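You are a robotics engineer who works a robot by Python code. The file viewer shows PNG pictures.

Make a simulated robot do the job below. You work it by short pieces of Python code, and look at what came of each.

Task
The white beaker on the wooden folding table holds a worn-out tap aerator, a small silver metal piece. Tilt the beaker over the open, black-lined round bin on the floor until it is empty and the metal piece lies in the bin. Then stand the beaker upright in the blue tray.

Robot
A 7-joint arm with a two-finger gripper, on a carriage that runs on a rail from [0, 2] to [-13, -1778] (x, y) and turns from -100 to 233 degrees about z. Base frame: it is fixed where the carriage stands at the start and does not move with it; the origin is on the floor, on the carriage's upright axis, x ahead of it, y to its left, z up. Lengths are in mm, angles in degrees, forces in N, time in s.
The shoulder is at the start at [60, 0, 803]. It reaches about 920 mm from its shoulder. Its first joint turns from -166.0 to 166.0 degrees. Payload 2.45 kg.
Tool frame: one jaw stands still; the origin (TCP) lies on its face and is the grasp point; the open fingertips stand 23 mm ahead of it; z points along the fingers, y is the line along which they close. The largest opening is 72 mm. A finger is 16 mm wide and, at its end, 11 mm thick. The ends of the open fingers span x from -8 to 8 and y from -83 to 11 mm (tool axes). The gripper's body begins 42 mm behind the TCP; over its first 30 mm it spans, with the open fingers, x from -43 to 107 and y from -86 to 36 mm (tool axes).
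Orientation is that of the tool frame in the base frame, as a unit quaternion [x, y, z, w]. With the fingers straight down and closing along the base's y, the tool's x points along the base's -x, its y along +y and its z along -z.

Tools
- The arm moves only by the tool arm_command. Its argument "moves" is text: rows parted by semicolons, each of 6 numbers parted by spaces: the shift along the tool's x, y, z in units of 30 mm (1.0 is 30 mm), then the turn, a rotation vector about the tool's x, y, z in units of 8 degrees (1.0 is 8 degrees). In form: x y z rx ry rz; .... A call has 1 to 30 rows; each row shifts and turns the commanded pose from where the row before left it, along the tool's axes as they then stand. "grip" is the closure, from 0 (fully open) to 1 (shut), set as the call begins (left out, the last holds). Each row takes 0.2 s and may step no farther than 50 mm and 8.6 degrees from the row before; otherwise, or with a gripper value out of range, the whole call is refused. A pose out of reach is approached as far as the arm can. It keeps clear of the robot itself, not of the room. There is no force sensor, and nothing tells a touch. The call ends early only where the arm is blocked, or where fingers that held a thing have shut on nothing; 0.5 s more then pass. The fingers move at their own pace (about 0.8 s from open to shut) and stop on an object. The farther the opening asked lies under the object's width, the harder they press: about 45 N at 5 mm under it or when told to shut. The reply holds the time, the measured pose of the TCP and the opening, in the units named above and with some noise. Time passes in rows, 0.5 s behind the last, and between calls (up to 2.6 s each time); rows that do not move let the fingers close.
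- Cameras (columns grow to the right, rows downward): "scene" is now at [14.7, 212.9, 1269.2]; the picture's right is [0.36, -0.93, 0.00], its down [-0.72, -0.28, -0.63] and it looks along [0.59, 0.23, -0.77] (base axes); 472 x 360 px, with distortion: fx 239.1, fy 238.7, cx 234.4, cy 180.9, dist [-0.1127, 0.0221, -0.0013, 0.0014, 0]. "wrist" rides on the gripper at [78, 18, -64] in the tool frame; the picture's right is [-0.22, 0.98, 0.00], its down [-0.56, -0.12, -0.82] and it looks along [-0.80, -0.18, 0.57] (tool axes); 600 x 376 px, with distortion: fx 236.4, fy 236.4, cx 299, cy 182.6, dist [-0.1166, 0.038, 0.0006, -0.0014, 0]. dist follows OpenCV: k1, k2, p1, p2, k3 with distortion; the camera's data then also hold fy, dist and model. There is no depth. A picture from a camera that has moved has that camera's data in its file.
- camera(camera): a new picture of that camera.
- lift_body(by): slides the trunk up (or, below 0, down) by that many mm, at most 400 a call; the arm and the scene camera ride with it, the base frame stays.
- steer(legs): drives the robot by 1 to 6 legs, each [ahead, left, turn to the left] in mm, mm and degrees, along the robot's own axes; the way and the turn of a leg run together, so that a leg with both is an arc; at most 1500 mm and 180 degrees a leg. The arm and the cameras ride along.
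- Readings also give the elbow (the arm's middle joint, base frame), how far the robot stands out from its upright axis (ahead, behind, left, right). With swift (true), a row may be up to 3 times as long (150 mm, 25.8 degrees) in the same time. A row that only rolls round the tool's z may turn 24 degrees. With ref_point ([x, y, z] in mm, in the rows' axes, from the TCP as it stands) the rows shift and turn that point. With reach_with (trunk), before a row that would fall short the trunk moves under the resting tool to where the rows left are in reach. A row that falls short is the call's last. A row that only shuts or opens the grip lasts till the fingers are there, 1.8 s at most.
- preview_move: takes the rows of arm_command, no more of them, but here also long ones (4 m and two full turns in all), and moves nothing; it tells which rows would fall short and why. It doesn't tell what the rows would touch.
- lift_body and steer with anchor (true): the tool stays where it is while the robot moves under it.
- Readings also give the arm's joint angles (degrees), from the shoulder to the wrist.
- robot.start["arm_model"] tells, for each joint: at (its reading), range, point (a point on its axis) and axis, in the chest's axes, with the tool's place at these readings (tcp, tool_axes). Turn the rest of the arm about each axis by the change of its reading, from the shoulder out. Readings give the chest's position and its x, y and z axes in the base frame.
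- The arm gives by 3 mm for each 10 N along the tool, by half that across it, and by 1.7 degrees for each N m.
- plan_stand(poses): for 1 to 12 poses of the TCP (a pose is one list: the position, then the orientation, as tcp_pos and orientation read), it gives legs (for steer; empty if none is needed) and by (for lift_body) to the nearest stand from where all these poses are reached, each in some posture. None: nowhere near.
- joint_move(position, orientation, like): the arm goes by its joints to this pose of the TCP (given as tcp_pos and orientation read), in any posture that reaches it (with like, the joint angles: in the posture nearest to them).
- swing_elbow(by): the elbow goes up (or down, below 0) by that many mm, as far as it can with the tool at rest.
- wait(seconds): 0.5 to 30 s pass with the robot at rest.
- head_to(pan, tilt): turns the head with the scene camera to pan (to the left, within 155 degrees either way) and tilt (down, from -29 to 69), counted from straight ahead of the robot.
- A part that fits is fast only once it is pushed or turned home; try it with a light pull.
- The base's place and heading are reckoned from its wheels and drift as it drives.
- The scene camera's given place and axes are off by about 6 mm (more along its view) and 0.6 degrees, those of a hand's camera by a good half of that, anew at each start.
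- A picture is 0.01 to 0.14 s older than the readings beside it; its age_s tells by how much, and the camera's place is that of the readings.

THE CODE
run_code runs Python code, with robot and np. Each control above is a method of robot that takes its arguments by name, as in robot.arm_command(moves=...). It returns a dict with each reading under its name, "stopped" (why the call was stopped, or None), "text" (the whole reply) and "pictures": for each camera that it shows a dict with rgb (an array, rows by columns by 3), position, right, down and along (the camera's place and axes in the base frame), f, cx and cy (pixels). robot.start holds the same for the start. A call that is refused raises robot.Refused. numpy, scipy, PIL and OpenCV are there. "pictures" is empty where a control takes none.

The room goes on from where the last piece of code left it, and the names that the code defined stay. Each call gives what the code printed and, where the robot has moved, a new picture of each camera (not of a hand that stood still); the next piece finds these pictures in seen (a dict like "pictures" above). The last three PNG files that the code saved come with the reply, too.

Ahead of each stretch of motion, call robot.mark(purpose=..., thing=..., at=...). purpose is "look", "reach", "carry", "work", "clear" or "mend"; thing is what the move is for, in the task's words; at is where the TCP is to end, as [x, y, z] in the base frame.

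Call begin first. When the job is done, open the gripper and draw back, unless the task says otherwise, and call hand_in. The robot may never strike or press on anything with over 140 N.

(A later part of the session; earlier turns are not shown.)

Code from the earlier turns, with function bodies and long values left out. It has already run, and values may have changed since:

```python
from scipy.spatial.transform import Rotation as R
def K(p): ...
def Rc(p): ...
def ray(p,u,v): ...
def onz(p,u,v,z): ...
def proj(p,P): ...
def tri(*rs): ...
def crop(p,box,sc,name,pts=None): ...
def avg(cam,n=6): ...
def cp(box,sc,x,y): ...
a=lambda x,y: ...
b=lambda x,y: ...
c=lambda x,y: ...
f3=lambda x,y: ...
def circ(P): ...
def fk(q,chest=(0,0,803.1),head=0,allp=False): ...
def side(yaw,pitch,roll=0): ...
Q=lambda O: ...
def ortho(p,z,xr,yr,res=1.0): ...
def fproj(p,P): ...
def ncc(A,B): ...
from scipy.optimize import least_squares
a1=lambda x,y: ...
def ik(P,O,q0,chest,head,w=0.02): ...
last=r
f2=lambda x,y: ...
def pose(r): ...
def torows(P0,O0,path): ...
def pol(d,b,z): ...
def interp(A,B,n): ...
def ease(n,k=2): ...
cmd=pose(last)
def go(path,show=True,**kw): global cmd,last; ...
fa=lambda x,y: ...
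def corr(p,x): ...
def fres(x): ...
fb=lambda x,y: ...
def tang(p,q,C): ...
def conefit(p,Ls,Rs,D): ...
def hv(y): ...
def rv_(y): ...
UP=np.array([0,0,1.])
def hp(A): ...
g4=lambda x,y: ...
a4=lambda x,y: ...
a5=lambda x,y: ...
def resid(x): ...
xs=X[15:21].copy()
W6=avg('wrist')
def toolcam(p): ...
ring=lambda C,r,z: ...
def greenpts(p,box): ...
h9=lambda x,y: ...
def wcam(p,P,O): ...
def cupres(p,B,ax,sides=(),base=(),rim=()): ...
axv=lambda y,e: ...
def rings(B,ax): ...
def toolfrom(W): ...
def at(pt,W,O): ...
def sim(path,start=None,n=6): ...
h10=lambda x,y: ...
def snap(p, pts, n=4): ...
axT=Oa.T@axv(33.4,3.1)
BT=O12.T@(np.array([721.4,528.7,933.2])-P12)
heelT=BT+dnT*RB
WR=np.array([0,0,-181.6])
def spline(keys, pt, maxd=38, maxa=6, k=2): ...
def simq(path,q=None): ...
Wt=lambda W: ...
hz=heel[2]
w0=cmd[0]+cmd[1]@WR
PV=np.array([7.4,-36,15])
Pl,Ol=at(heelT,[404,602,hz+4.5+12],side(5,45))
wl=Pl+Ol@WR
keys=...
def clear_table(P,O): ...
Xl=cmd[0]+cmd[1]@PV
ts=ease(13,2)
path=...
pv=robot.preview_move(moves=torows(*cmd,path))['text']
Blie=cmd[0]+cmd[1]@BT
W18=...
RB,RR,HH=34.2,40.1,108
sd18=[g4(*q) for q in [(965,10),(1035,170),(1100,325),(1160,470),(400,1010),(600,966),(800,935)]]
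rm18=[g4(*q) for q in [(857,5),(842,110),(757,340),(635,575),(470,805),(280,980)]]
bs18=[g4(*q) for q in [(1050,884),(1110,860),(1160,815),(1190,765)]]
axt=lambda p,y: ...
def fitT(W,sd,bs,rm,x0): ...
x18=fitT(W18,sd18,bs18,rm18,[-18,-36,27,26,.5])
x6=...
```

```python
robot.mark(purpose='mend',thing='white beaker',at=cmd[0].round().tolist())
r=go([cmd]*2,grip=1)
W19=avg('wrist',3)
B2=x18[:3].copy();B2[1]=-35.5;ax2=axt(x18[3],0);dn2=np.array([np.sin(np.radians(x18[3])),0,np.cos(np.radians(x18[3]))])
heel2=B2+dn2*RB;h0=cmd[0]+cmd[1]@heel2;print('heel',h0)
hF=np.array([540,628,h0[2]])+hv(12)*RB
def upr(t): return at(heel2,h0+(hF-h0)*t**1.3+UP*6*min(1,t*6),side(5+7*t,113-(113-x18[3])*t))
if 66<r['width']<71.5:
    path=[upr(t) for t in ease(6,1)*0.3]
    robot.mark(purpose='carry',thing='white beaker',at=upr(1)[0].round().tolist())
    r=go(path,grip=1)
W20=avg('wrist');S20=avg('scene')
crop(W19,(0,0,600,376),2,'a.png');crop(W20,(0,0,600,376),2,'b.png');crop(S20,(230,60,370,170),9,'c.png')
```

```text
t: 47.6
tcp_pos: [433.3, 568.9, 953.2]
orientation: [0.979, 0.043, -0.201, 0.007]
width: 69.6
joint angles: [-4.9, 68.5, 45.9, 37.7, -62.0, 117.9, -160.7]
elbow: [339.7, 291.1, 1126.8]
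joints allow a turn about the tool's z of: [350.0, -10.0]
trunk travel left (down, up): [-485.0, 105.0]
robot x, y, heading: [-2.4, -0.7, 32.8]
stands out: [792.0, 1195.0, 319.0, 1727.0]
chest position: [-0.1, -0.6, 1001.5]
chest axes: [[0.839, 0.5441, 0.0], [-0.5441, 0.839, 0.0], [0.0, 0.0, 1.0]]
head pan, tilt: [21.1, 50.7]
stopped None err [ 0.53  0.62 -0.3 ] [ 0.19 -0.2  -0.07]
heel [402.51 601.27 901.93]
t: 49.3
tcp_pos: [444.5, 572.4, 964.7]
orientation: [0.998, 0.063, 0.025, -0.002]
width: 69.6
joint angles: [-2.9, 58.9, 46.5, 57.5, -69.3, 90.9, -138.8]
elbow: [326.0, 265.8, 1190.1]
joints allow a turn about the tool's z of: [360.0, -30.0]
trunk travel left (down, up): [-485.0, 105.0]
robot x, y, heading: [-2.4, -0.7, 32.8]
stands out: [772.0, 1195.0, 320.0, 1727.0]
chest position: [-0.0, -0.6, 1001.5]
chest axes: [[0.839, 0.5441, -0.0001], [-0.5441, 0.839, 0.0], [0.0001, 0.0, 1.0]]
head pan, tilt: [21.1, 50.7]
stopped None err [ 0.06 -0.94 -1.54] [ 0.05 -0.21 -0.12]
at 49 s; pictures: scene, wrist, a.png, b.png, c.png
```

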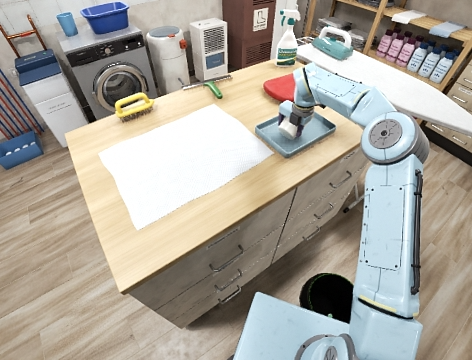

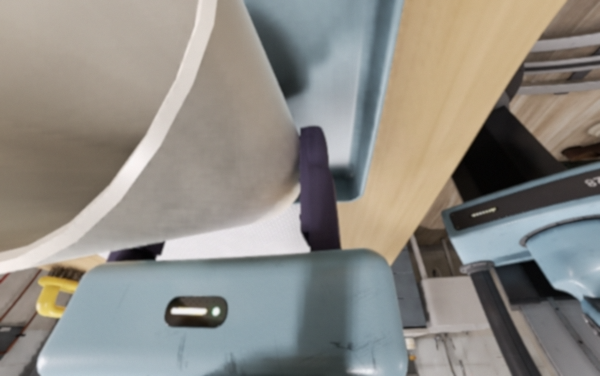

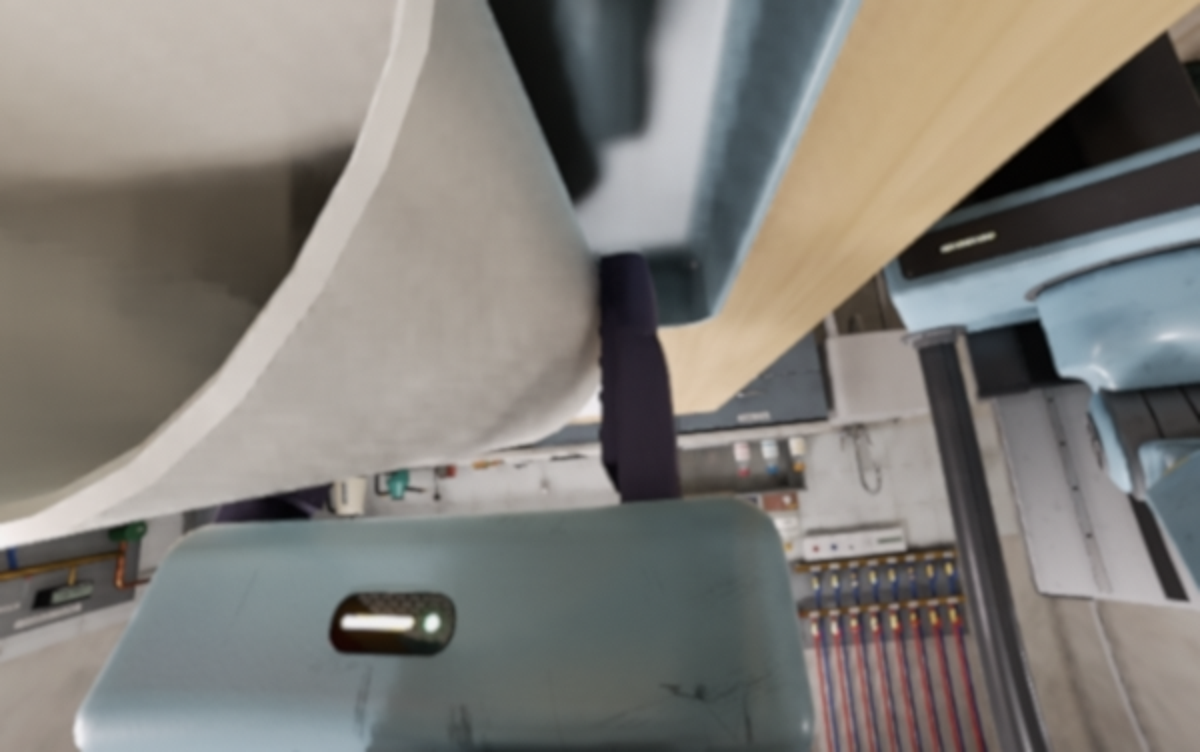

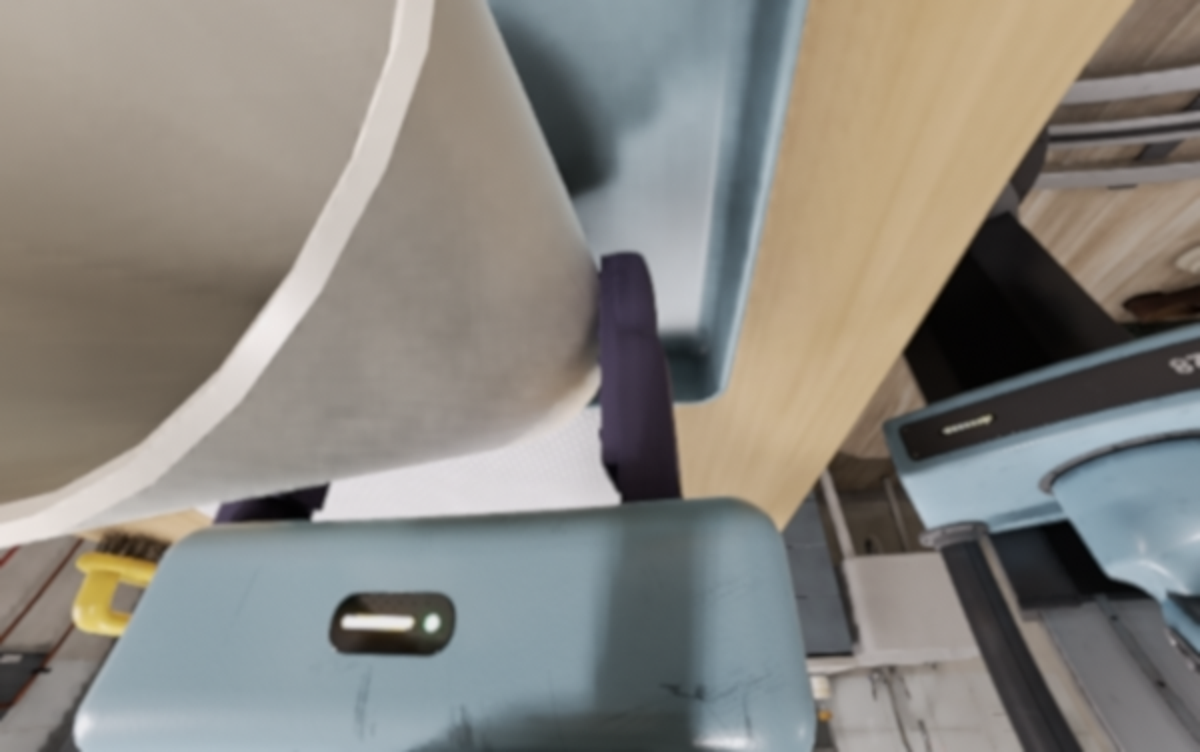

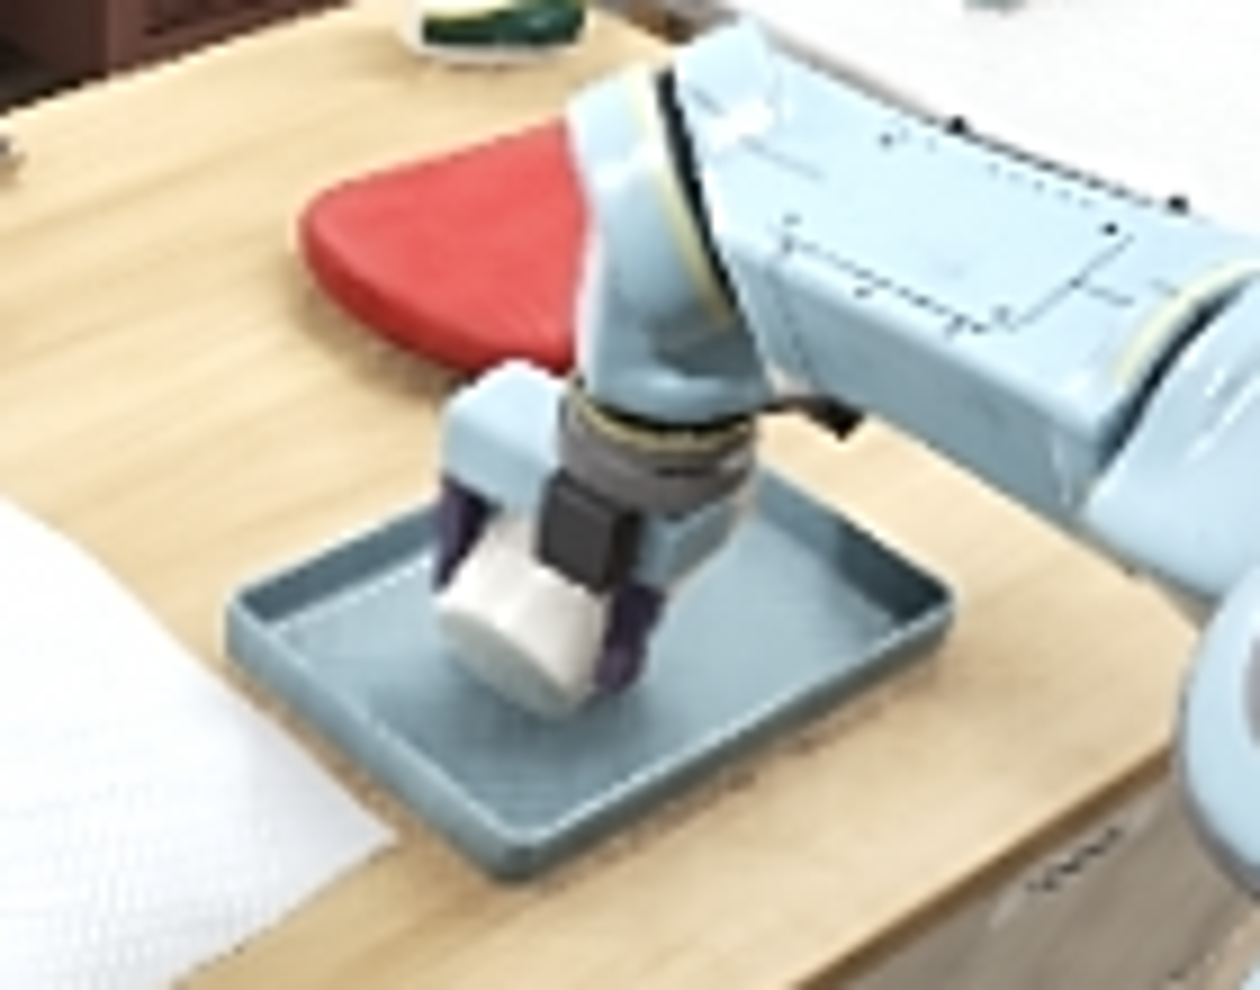

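```python
path=[upr(0.3+0.7*t) for t in ease(12,2)]
Pf,Of=path[-1]
zb=(Pf+Of@B2)[2];d=zb-903.0;print(zb,Pf+Of@B2,Of@ax2)
path+=[(Pf-UP*d*f,Of) for f in (.45,.8,1)]
pv=robot.preview_move(moves=torows(*cmd,path))['text'];print(pv);print(simq(path).round()[::3])
if pv.startswith('every'):
    robot.mark(purpose='carry',thing='white beaker',at=path[-1][0].round().tolist())
    r=go(path,grip=1)
    W21=avg('wrist');S21=avg('scene')
    P,O=toolfrom(W21);print(P-cmd[0],np.degrees(R.from_matrix(cmd[1].T@O).as_rotvec()))
    crop(W21,(0,0,600,376),2,'b.png');crop(S21,(230,60,370,170),9,'c.png')
```

```text
907.932529545222 [540.   628.   907.93] [0. 0. 1.]
every row is in reach
[[  -3.   58.   46.   59.  -70.   89. -137.    0.]
 [  -4.   55.   43.   67.  -80.   76. -123.    0.]
 [  -7.   53.   36.   75.  -96.   66. -103.    0.]
 [ -11.   55.   27.   79. -119.   63.  -82.    0.]
 [ -12.   56.   24.   79. -127.   64.  -75.    0.]]
t: 52.4
tcp_pos: [532.5, 590.2, 933.1]
orientation: [0.843, 0.086, 0.527, -0.058]
width: 69.6
joint angles: [-13.1, 56.4, 21.9, 78.9, -126.4, 62.5, -73.7]
elbow: [288.5, 300.1, 1195.7]
joints allow a turn about the tool's z of: [270.0, -110.0]
trunk travel left (down, up): [-485.0, 105.0]
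robot x, y, heading: [-2.4, -0.7, 32.8]
stands out: [819.0, 1195.0, 324.0, 1727.0]
chest position: [-0.8, -0.5, 1002.8]
chest axes: [[0.839, 0.5441, 0.0003], [-0.5441, 0.839, 0.0001], [-0.0001, -0.0002, 1.0]]
head pan, tilt: [21.1, 50.7]
stopped None err [0.61 0.22 0.12] [0.1  0.13 0.41]
[1.05 0.41 2.11] [0.01 0.11 0.46]
at 52 s; pictures: scene, wrist, b.png, c.png
```

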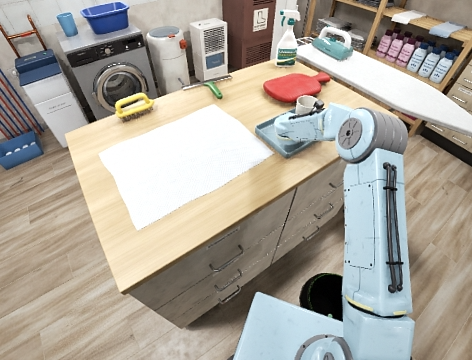

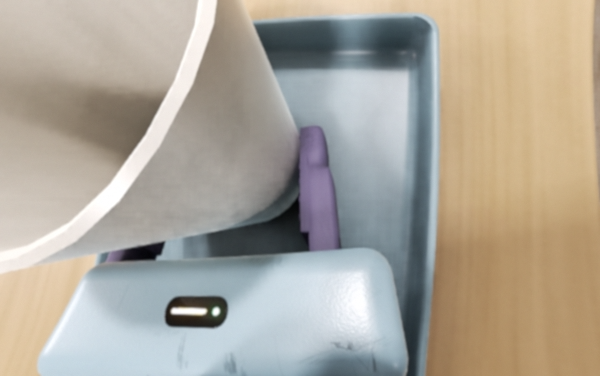

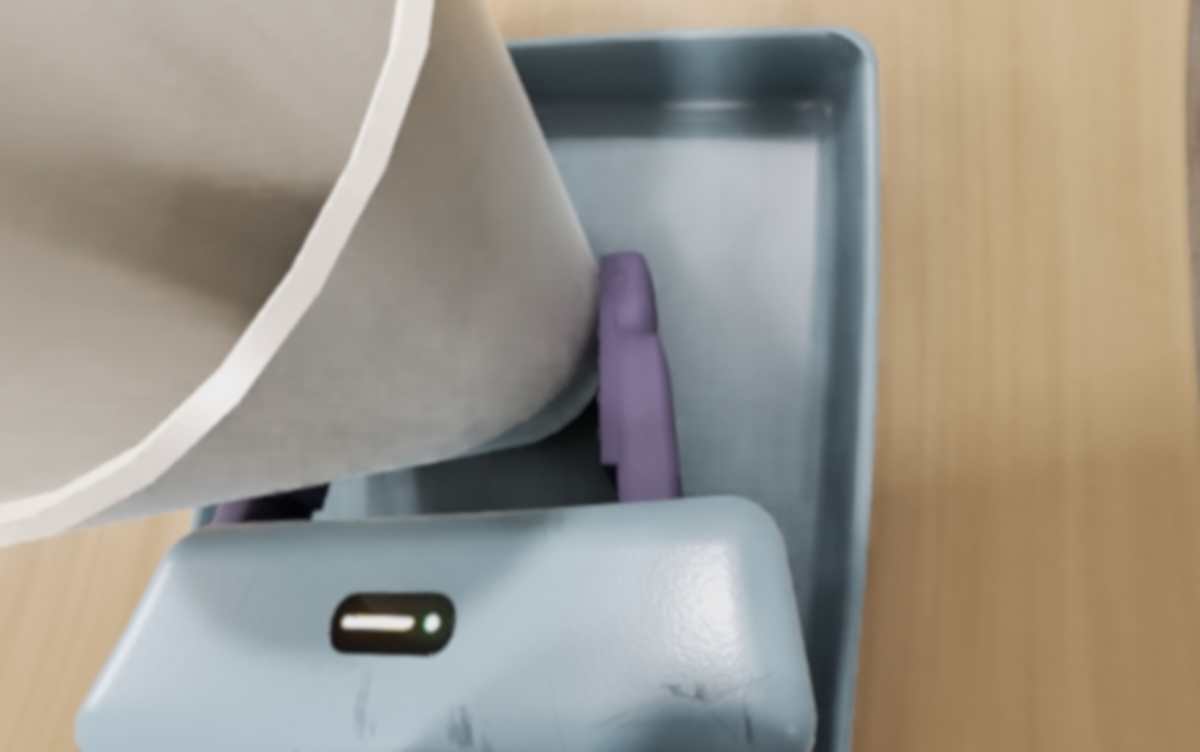

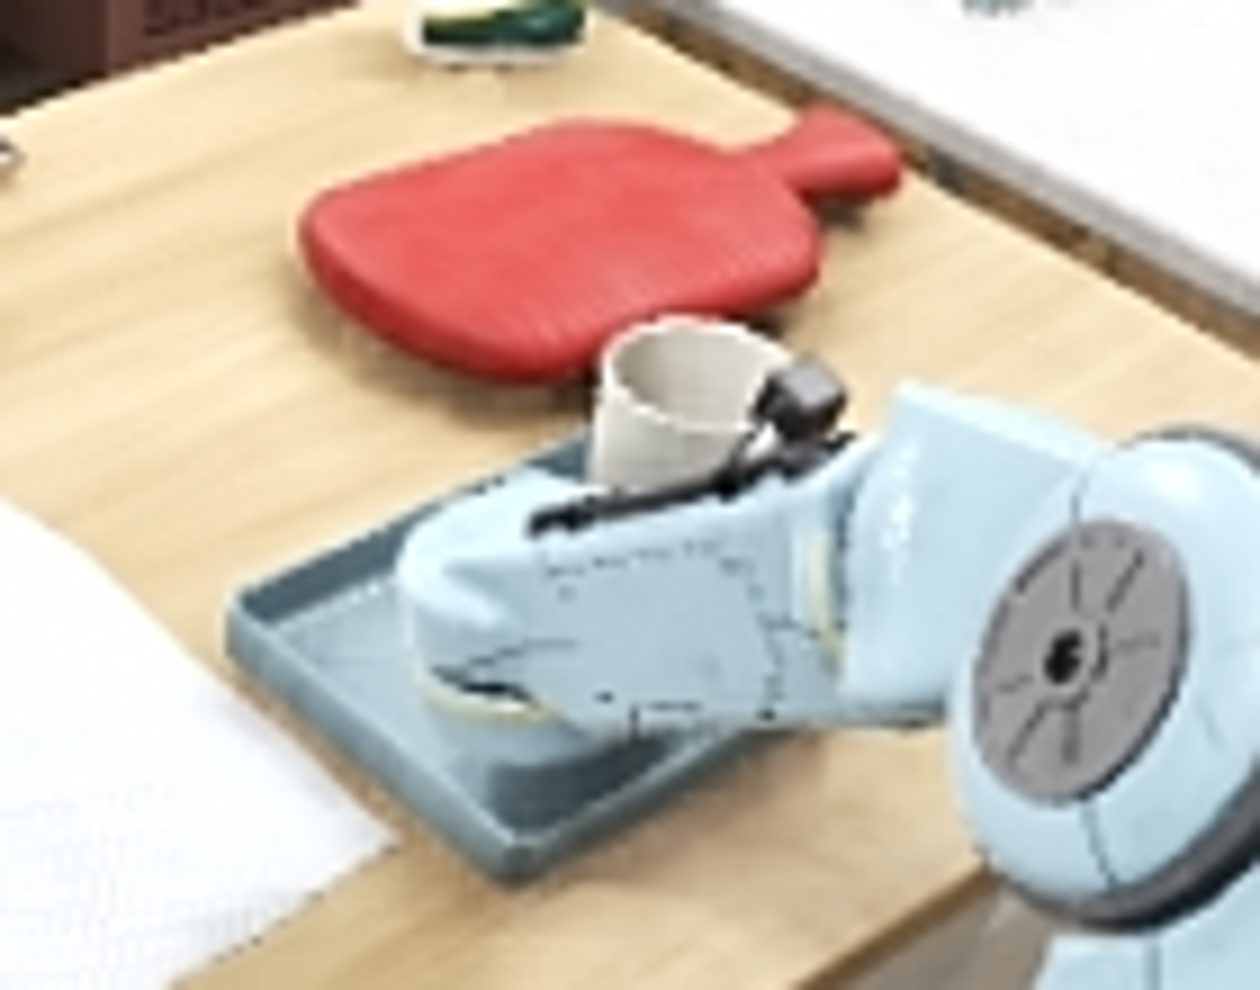

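```python
Pa,O=cmd
y=O[:,1];z=O[:,2]
path=[(Pa+y*1.1-z*b_+UP*u,side(12,x18[3]+p)) for b_,u,p in [(0,0,0),(2,0,0),(7,0,0),(14,0,0),(24,0,0),(40,0,0),(62,4,1),(88,16,4),(112,36,8),(130,60,12),(140,78,14),(143,85,15)]]
pv=robot.preview_move(moves=torows(*cmd,path))['text'];print(pv);print(simq(path).round()[::3])
if pv.startswith('every'):
    robot.mark(purpose='clear',thing='white beaker',at=path[-1][0].round().tolist())
    r=go(path,grip=0)
    W22=avg('wrist');S22=avg('scene')
    pts=np.vstack([ring([540,628],RB,904),ring([540,628],RR,1012)])
    crop(W22,(0,0,600,376),2,'b.png',fproj(Wt(W22),pts));crop(S22,(0,0,472,360),3,'c.png');crop(S22,(230,60,370,170),9,'a.png',fproj(corr(S22,xs),pts))
```

```text
every row is in reach
[[ -13.   56.   22.   79. -126.   63.  -74.    0.]
 [ -14.   55.   22.   82. -126.   64.  -73.    0.]
 [ -15.   49.   23.   88. -124.   66.  -73.    0.]
 [ -12.   38.   32.   90. -103.   68.  -92.    0.]]
t: 55.3
tcp_pos: [407.9, 562.7, 1080.6]
orientation: [0.905, 0.096, 0.413, -0.043]
width: 71.9
joint angles: [-12.2, 35.2, 32.8, 87.7, -95.9, 68.6, -99.1]
elbow: [217.4, 230.3, 1310.5]
joints allow a turn about the tool's z of: [270.0, -70.0]
trunk travel left (down, up): [-485.0, 105.0]
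robot x, y, heading: [-2.4, -0.7, 32.8]
stands out: [697.0, 1195.0, 360.0, 1727.0]
chest position: [0.3, -0.4, 1000.9]
chest axes: [[0.839, 0.5441, -0.0001], [-0.5441, 0.839, 0.0], [0.0001, 0.0, 1.0]]
head pan, tilt: [21.1, 50.7]
stopped None err [ 1.44  0.5  -0.2 ] [-0.    0.11 -0.11]
at 55 s; pictures: scene, wrist, b.png, c.png, a.png
```

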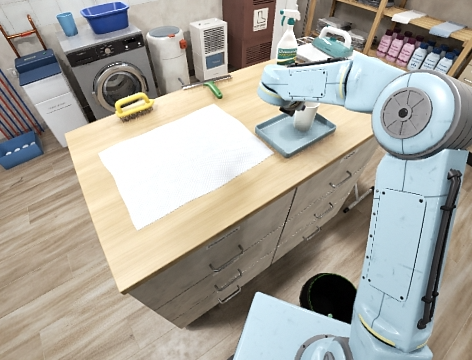

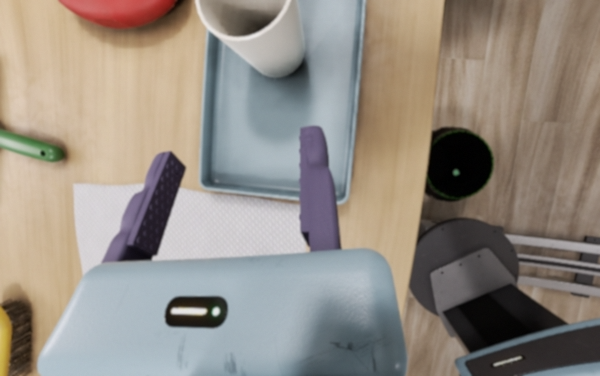

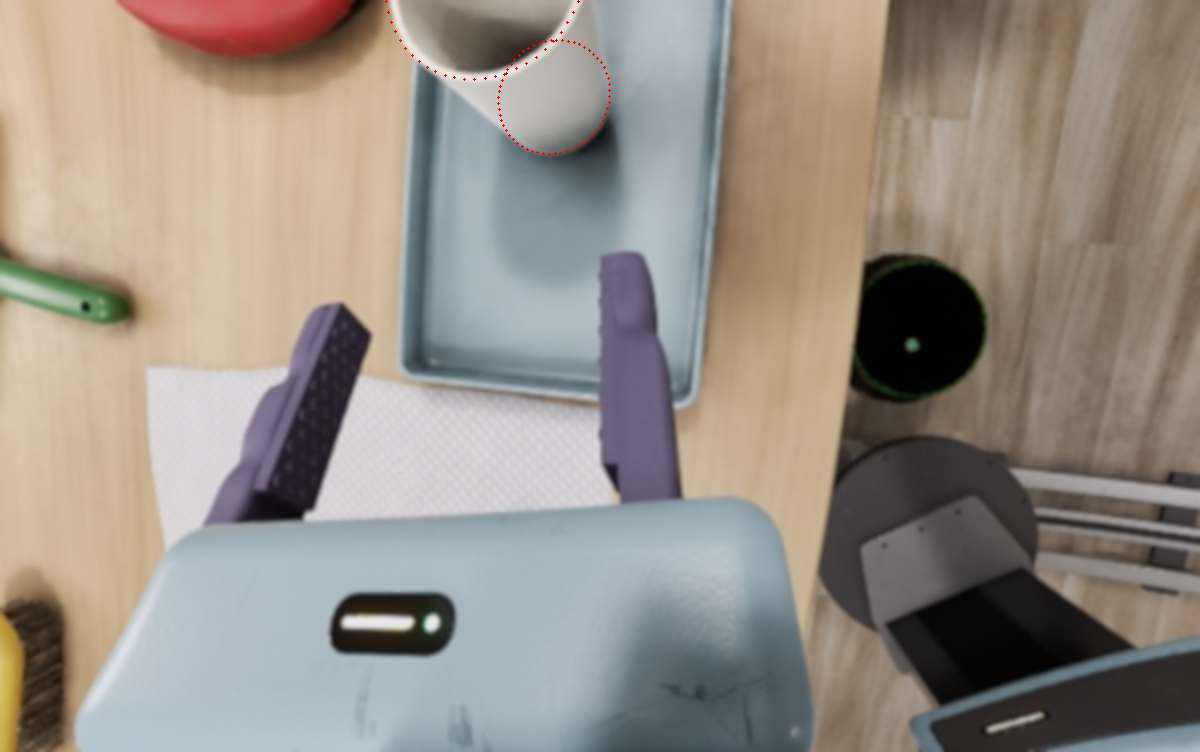

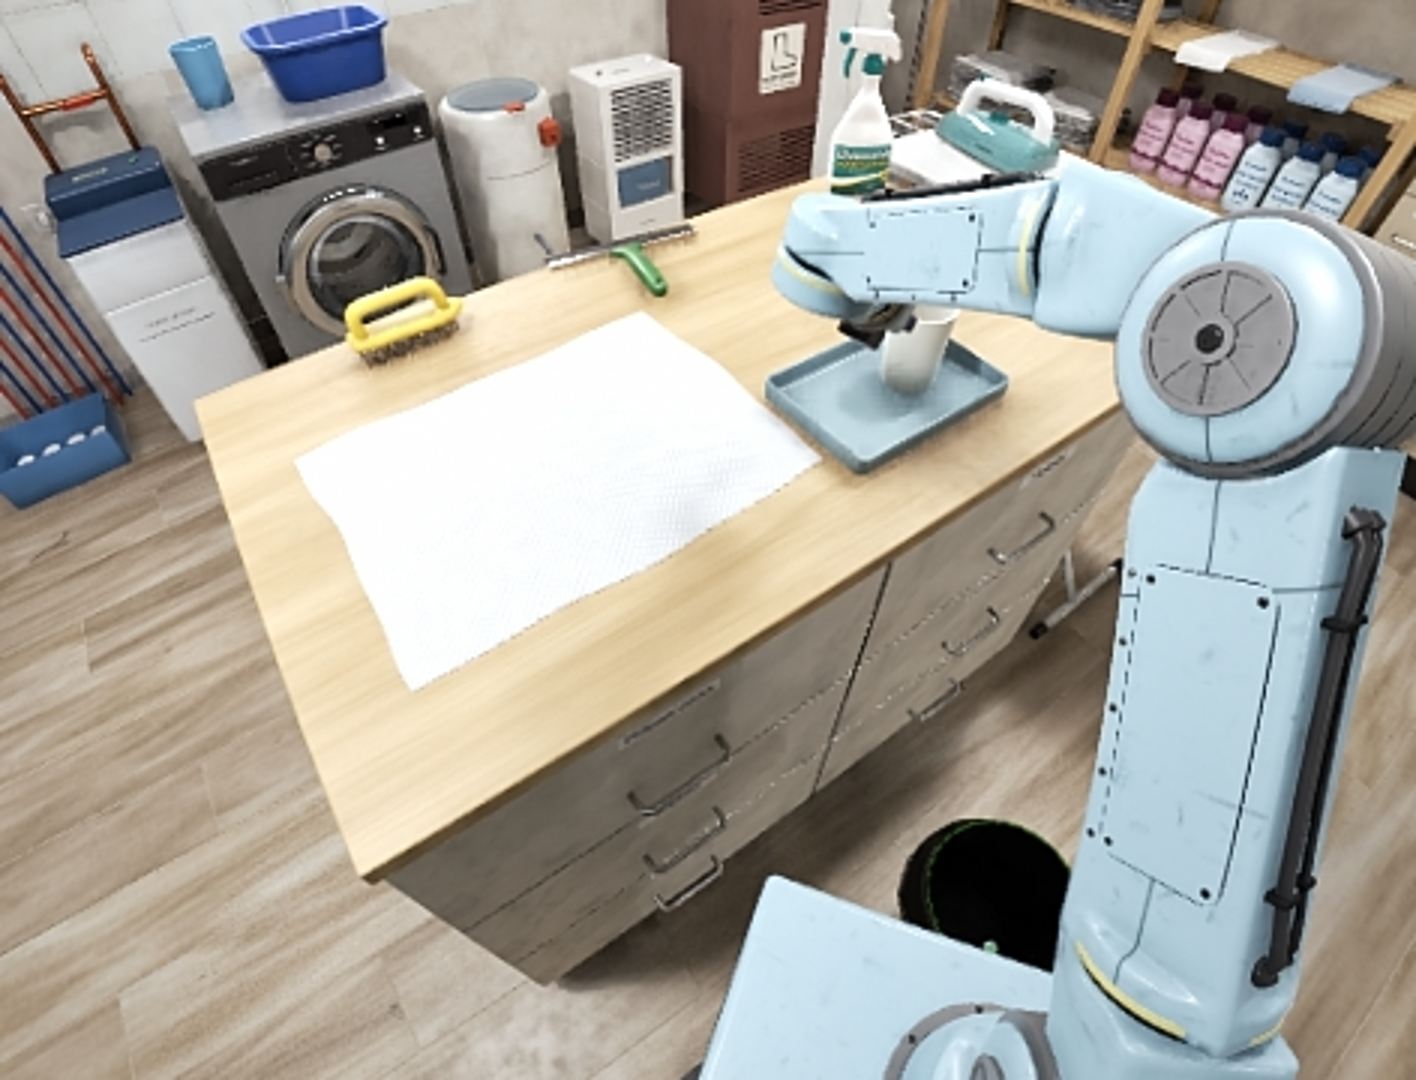

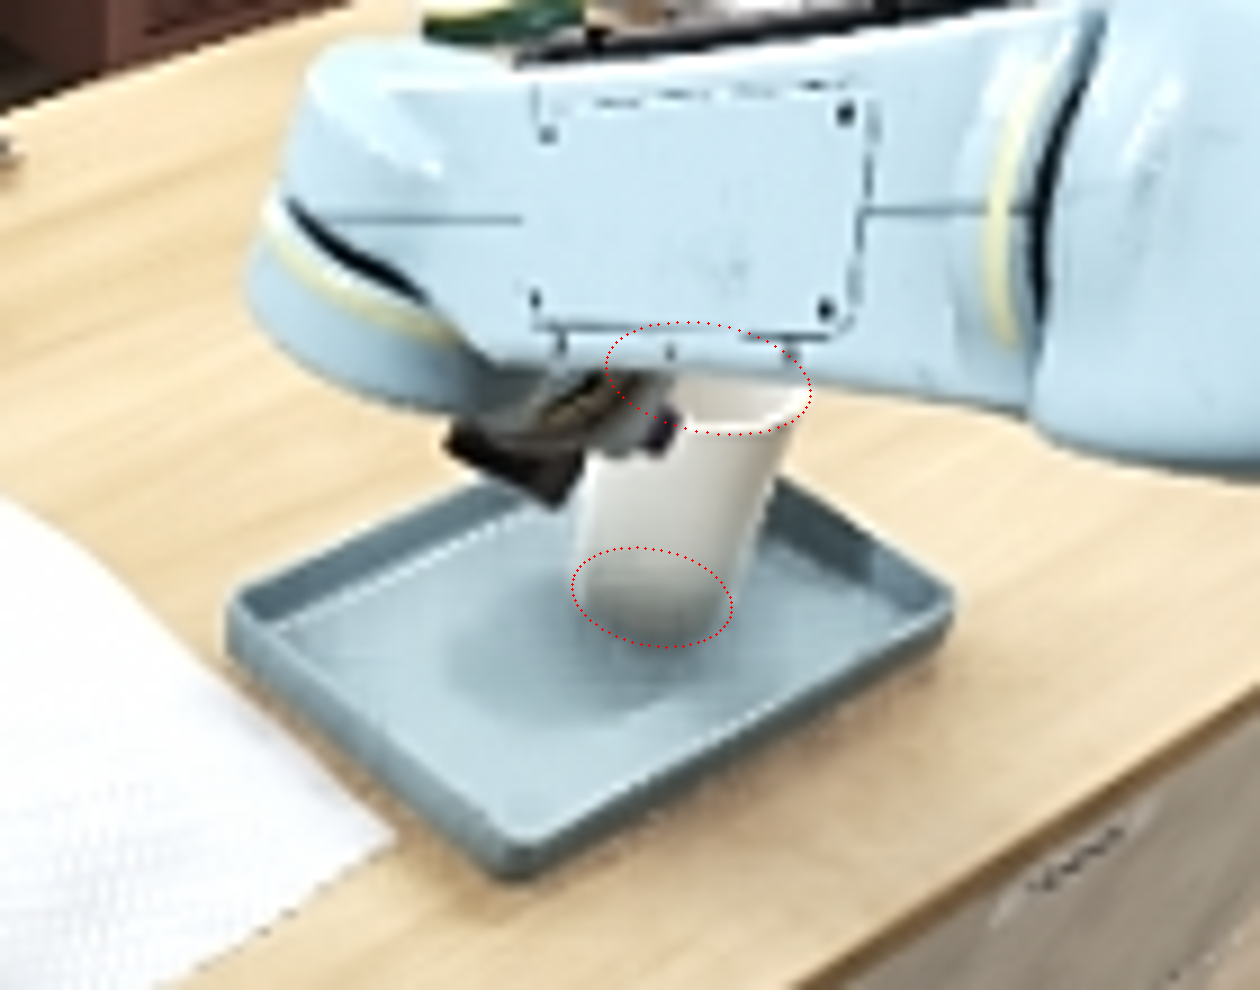

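Request:
hand_in()

```text
Handed in.
```

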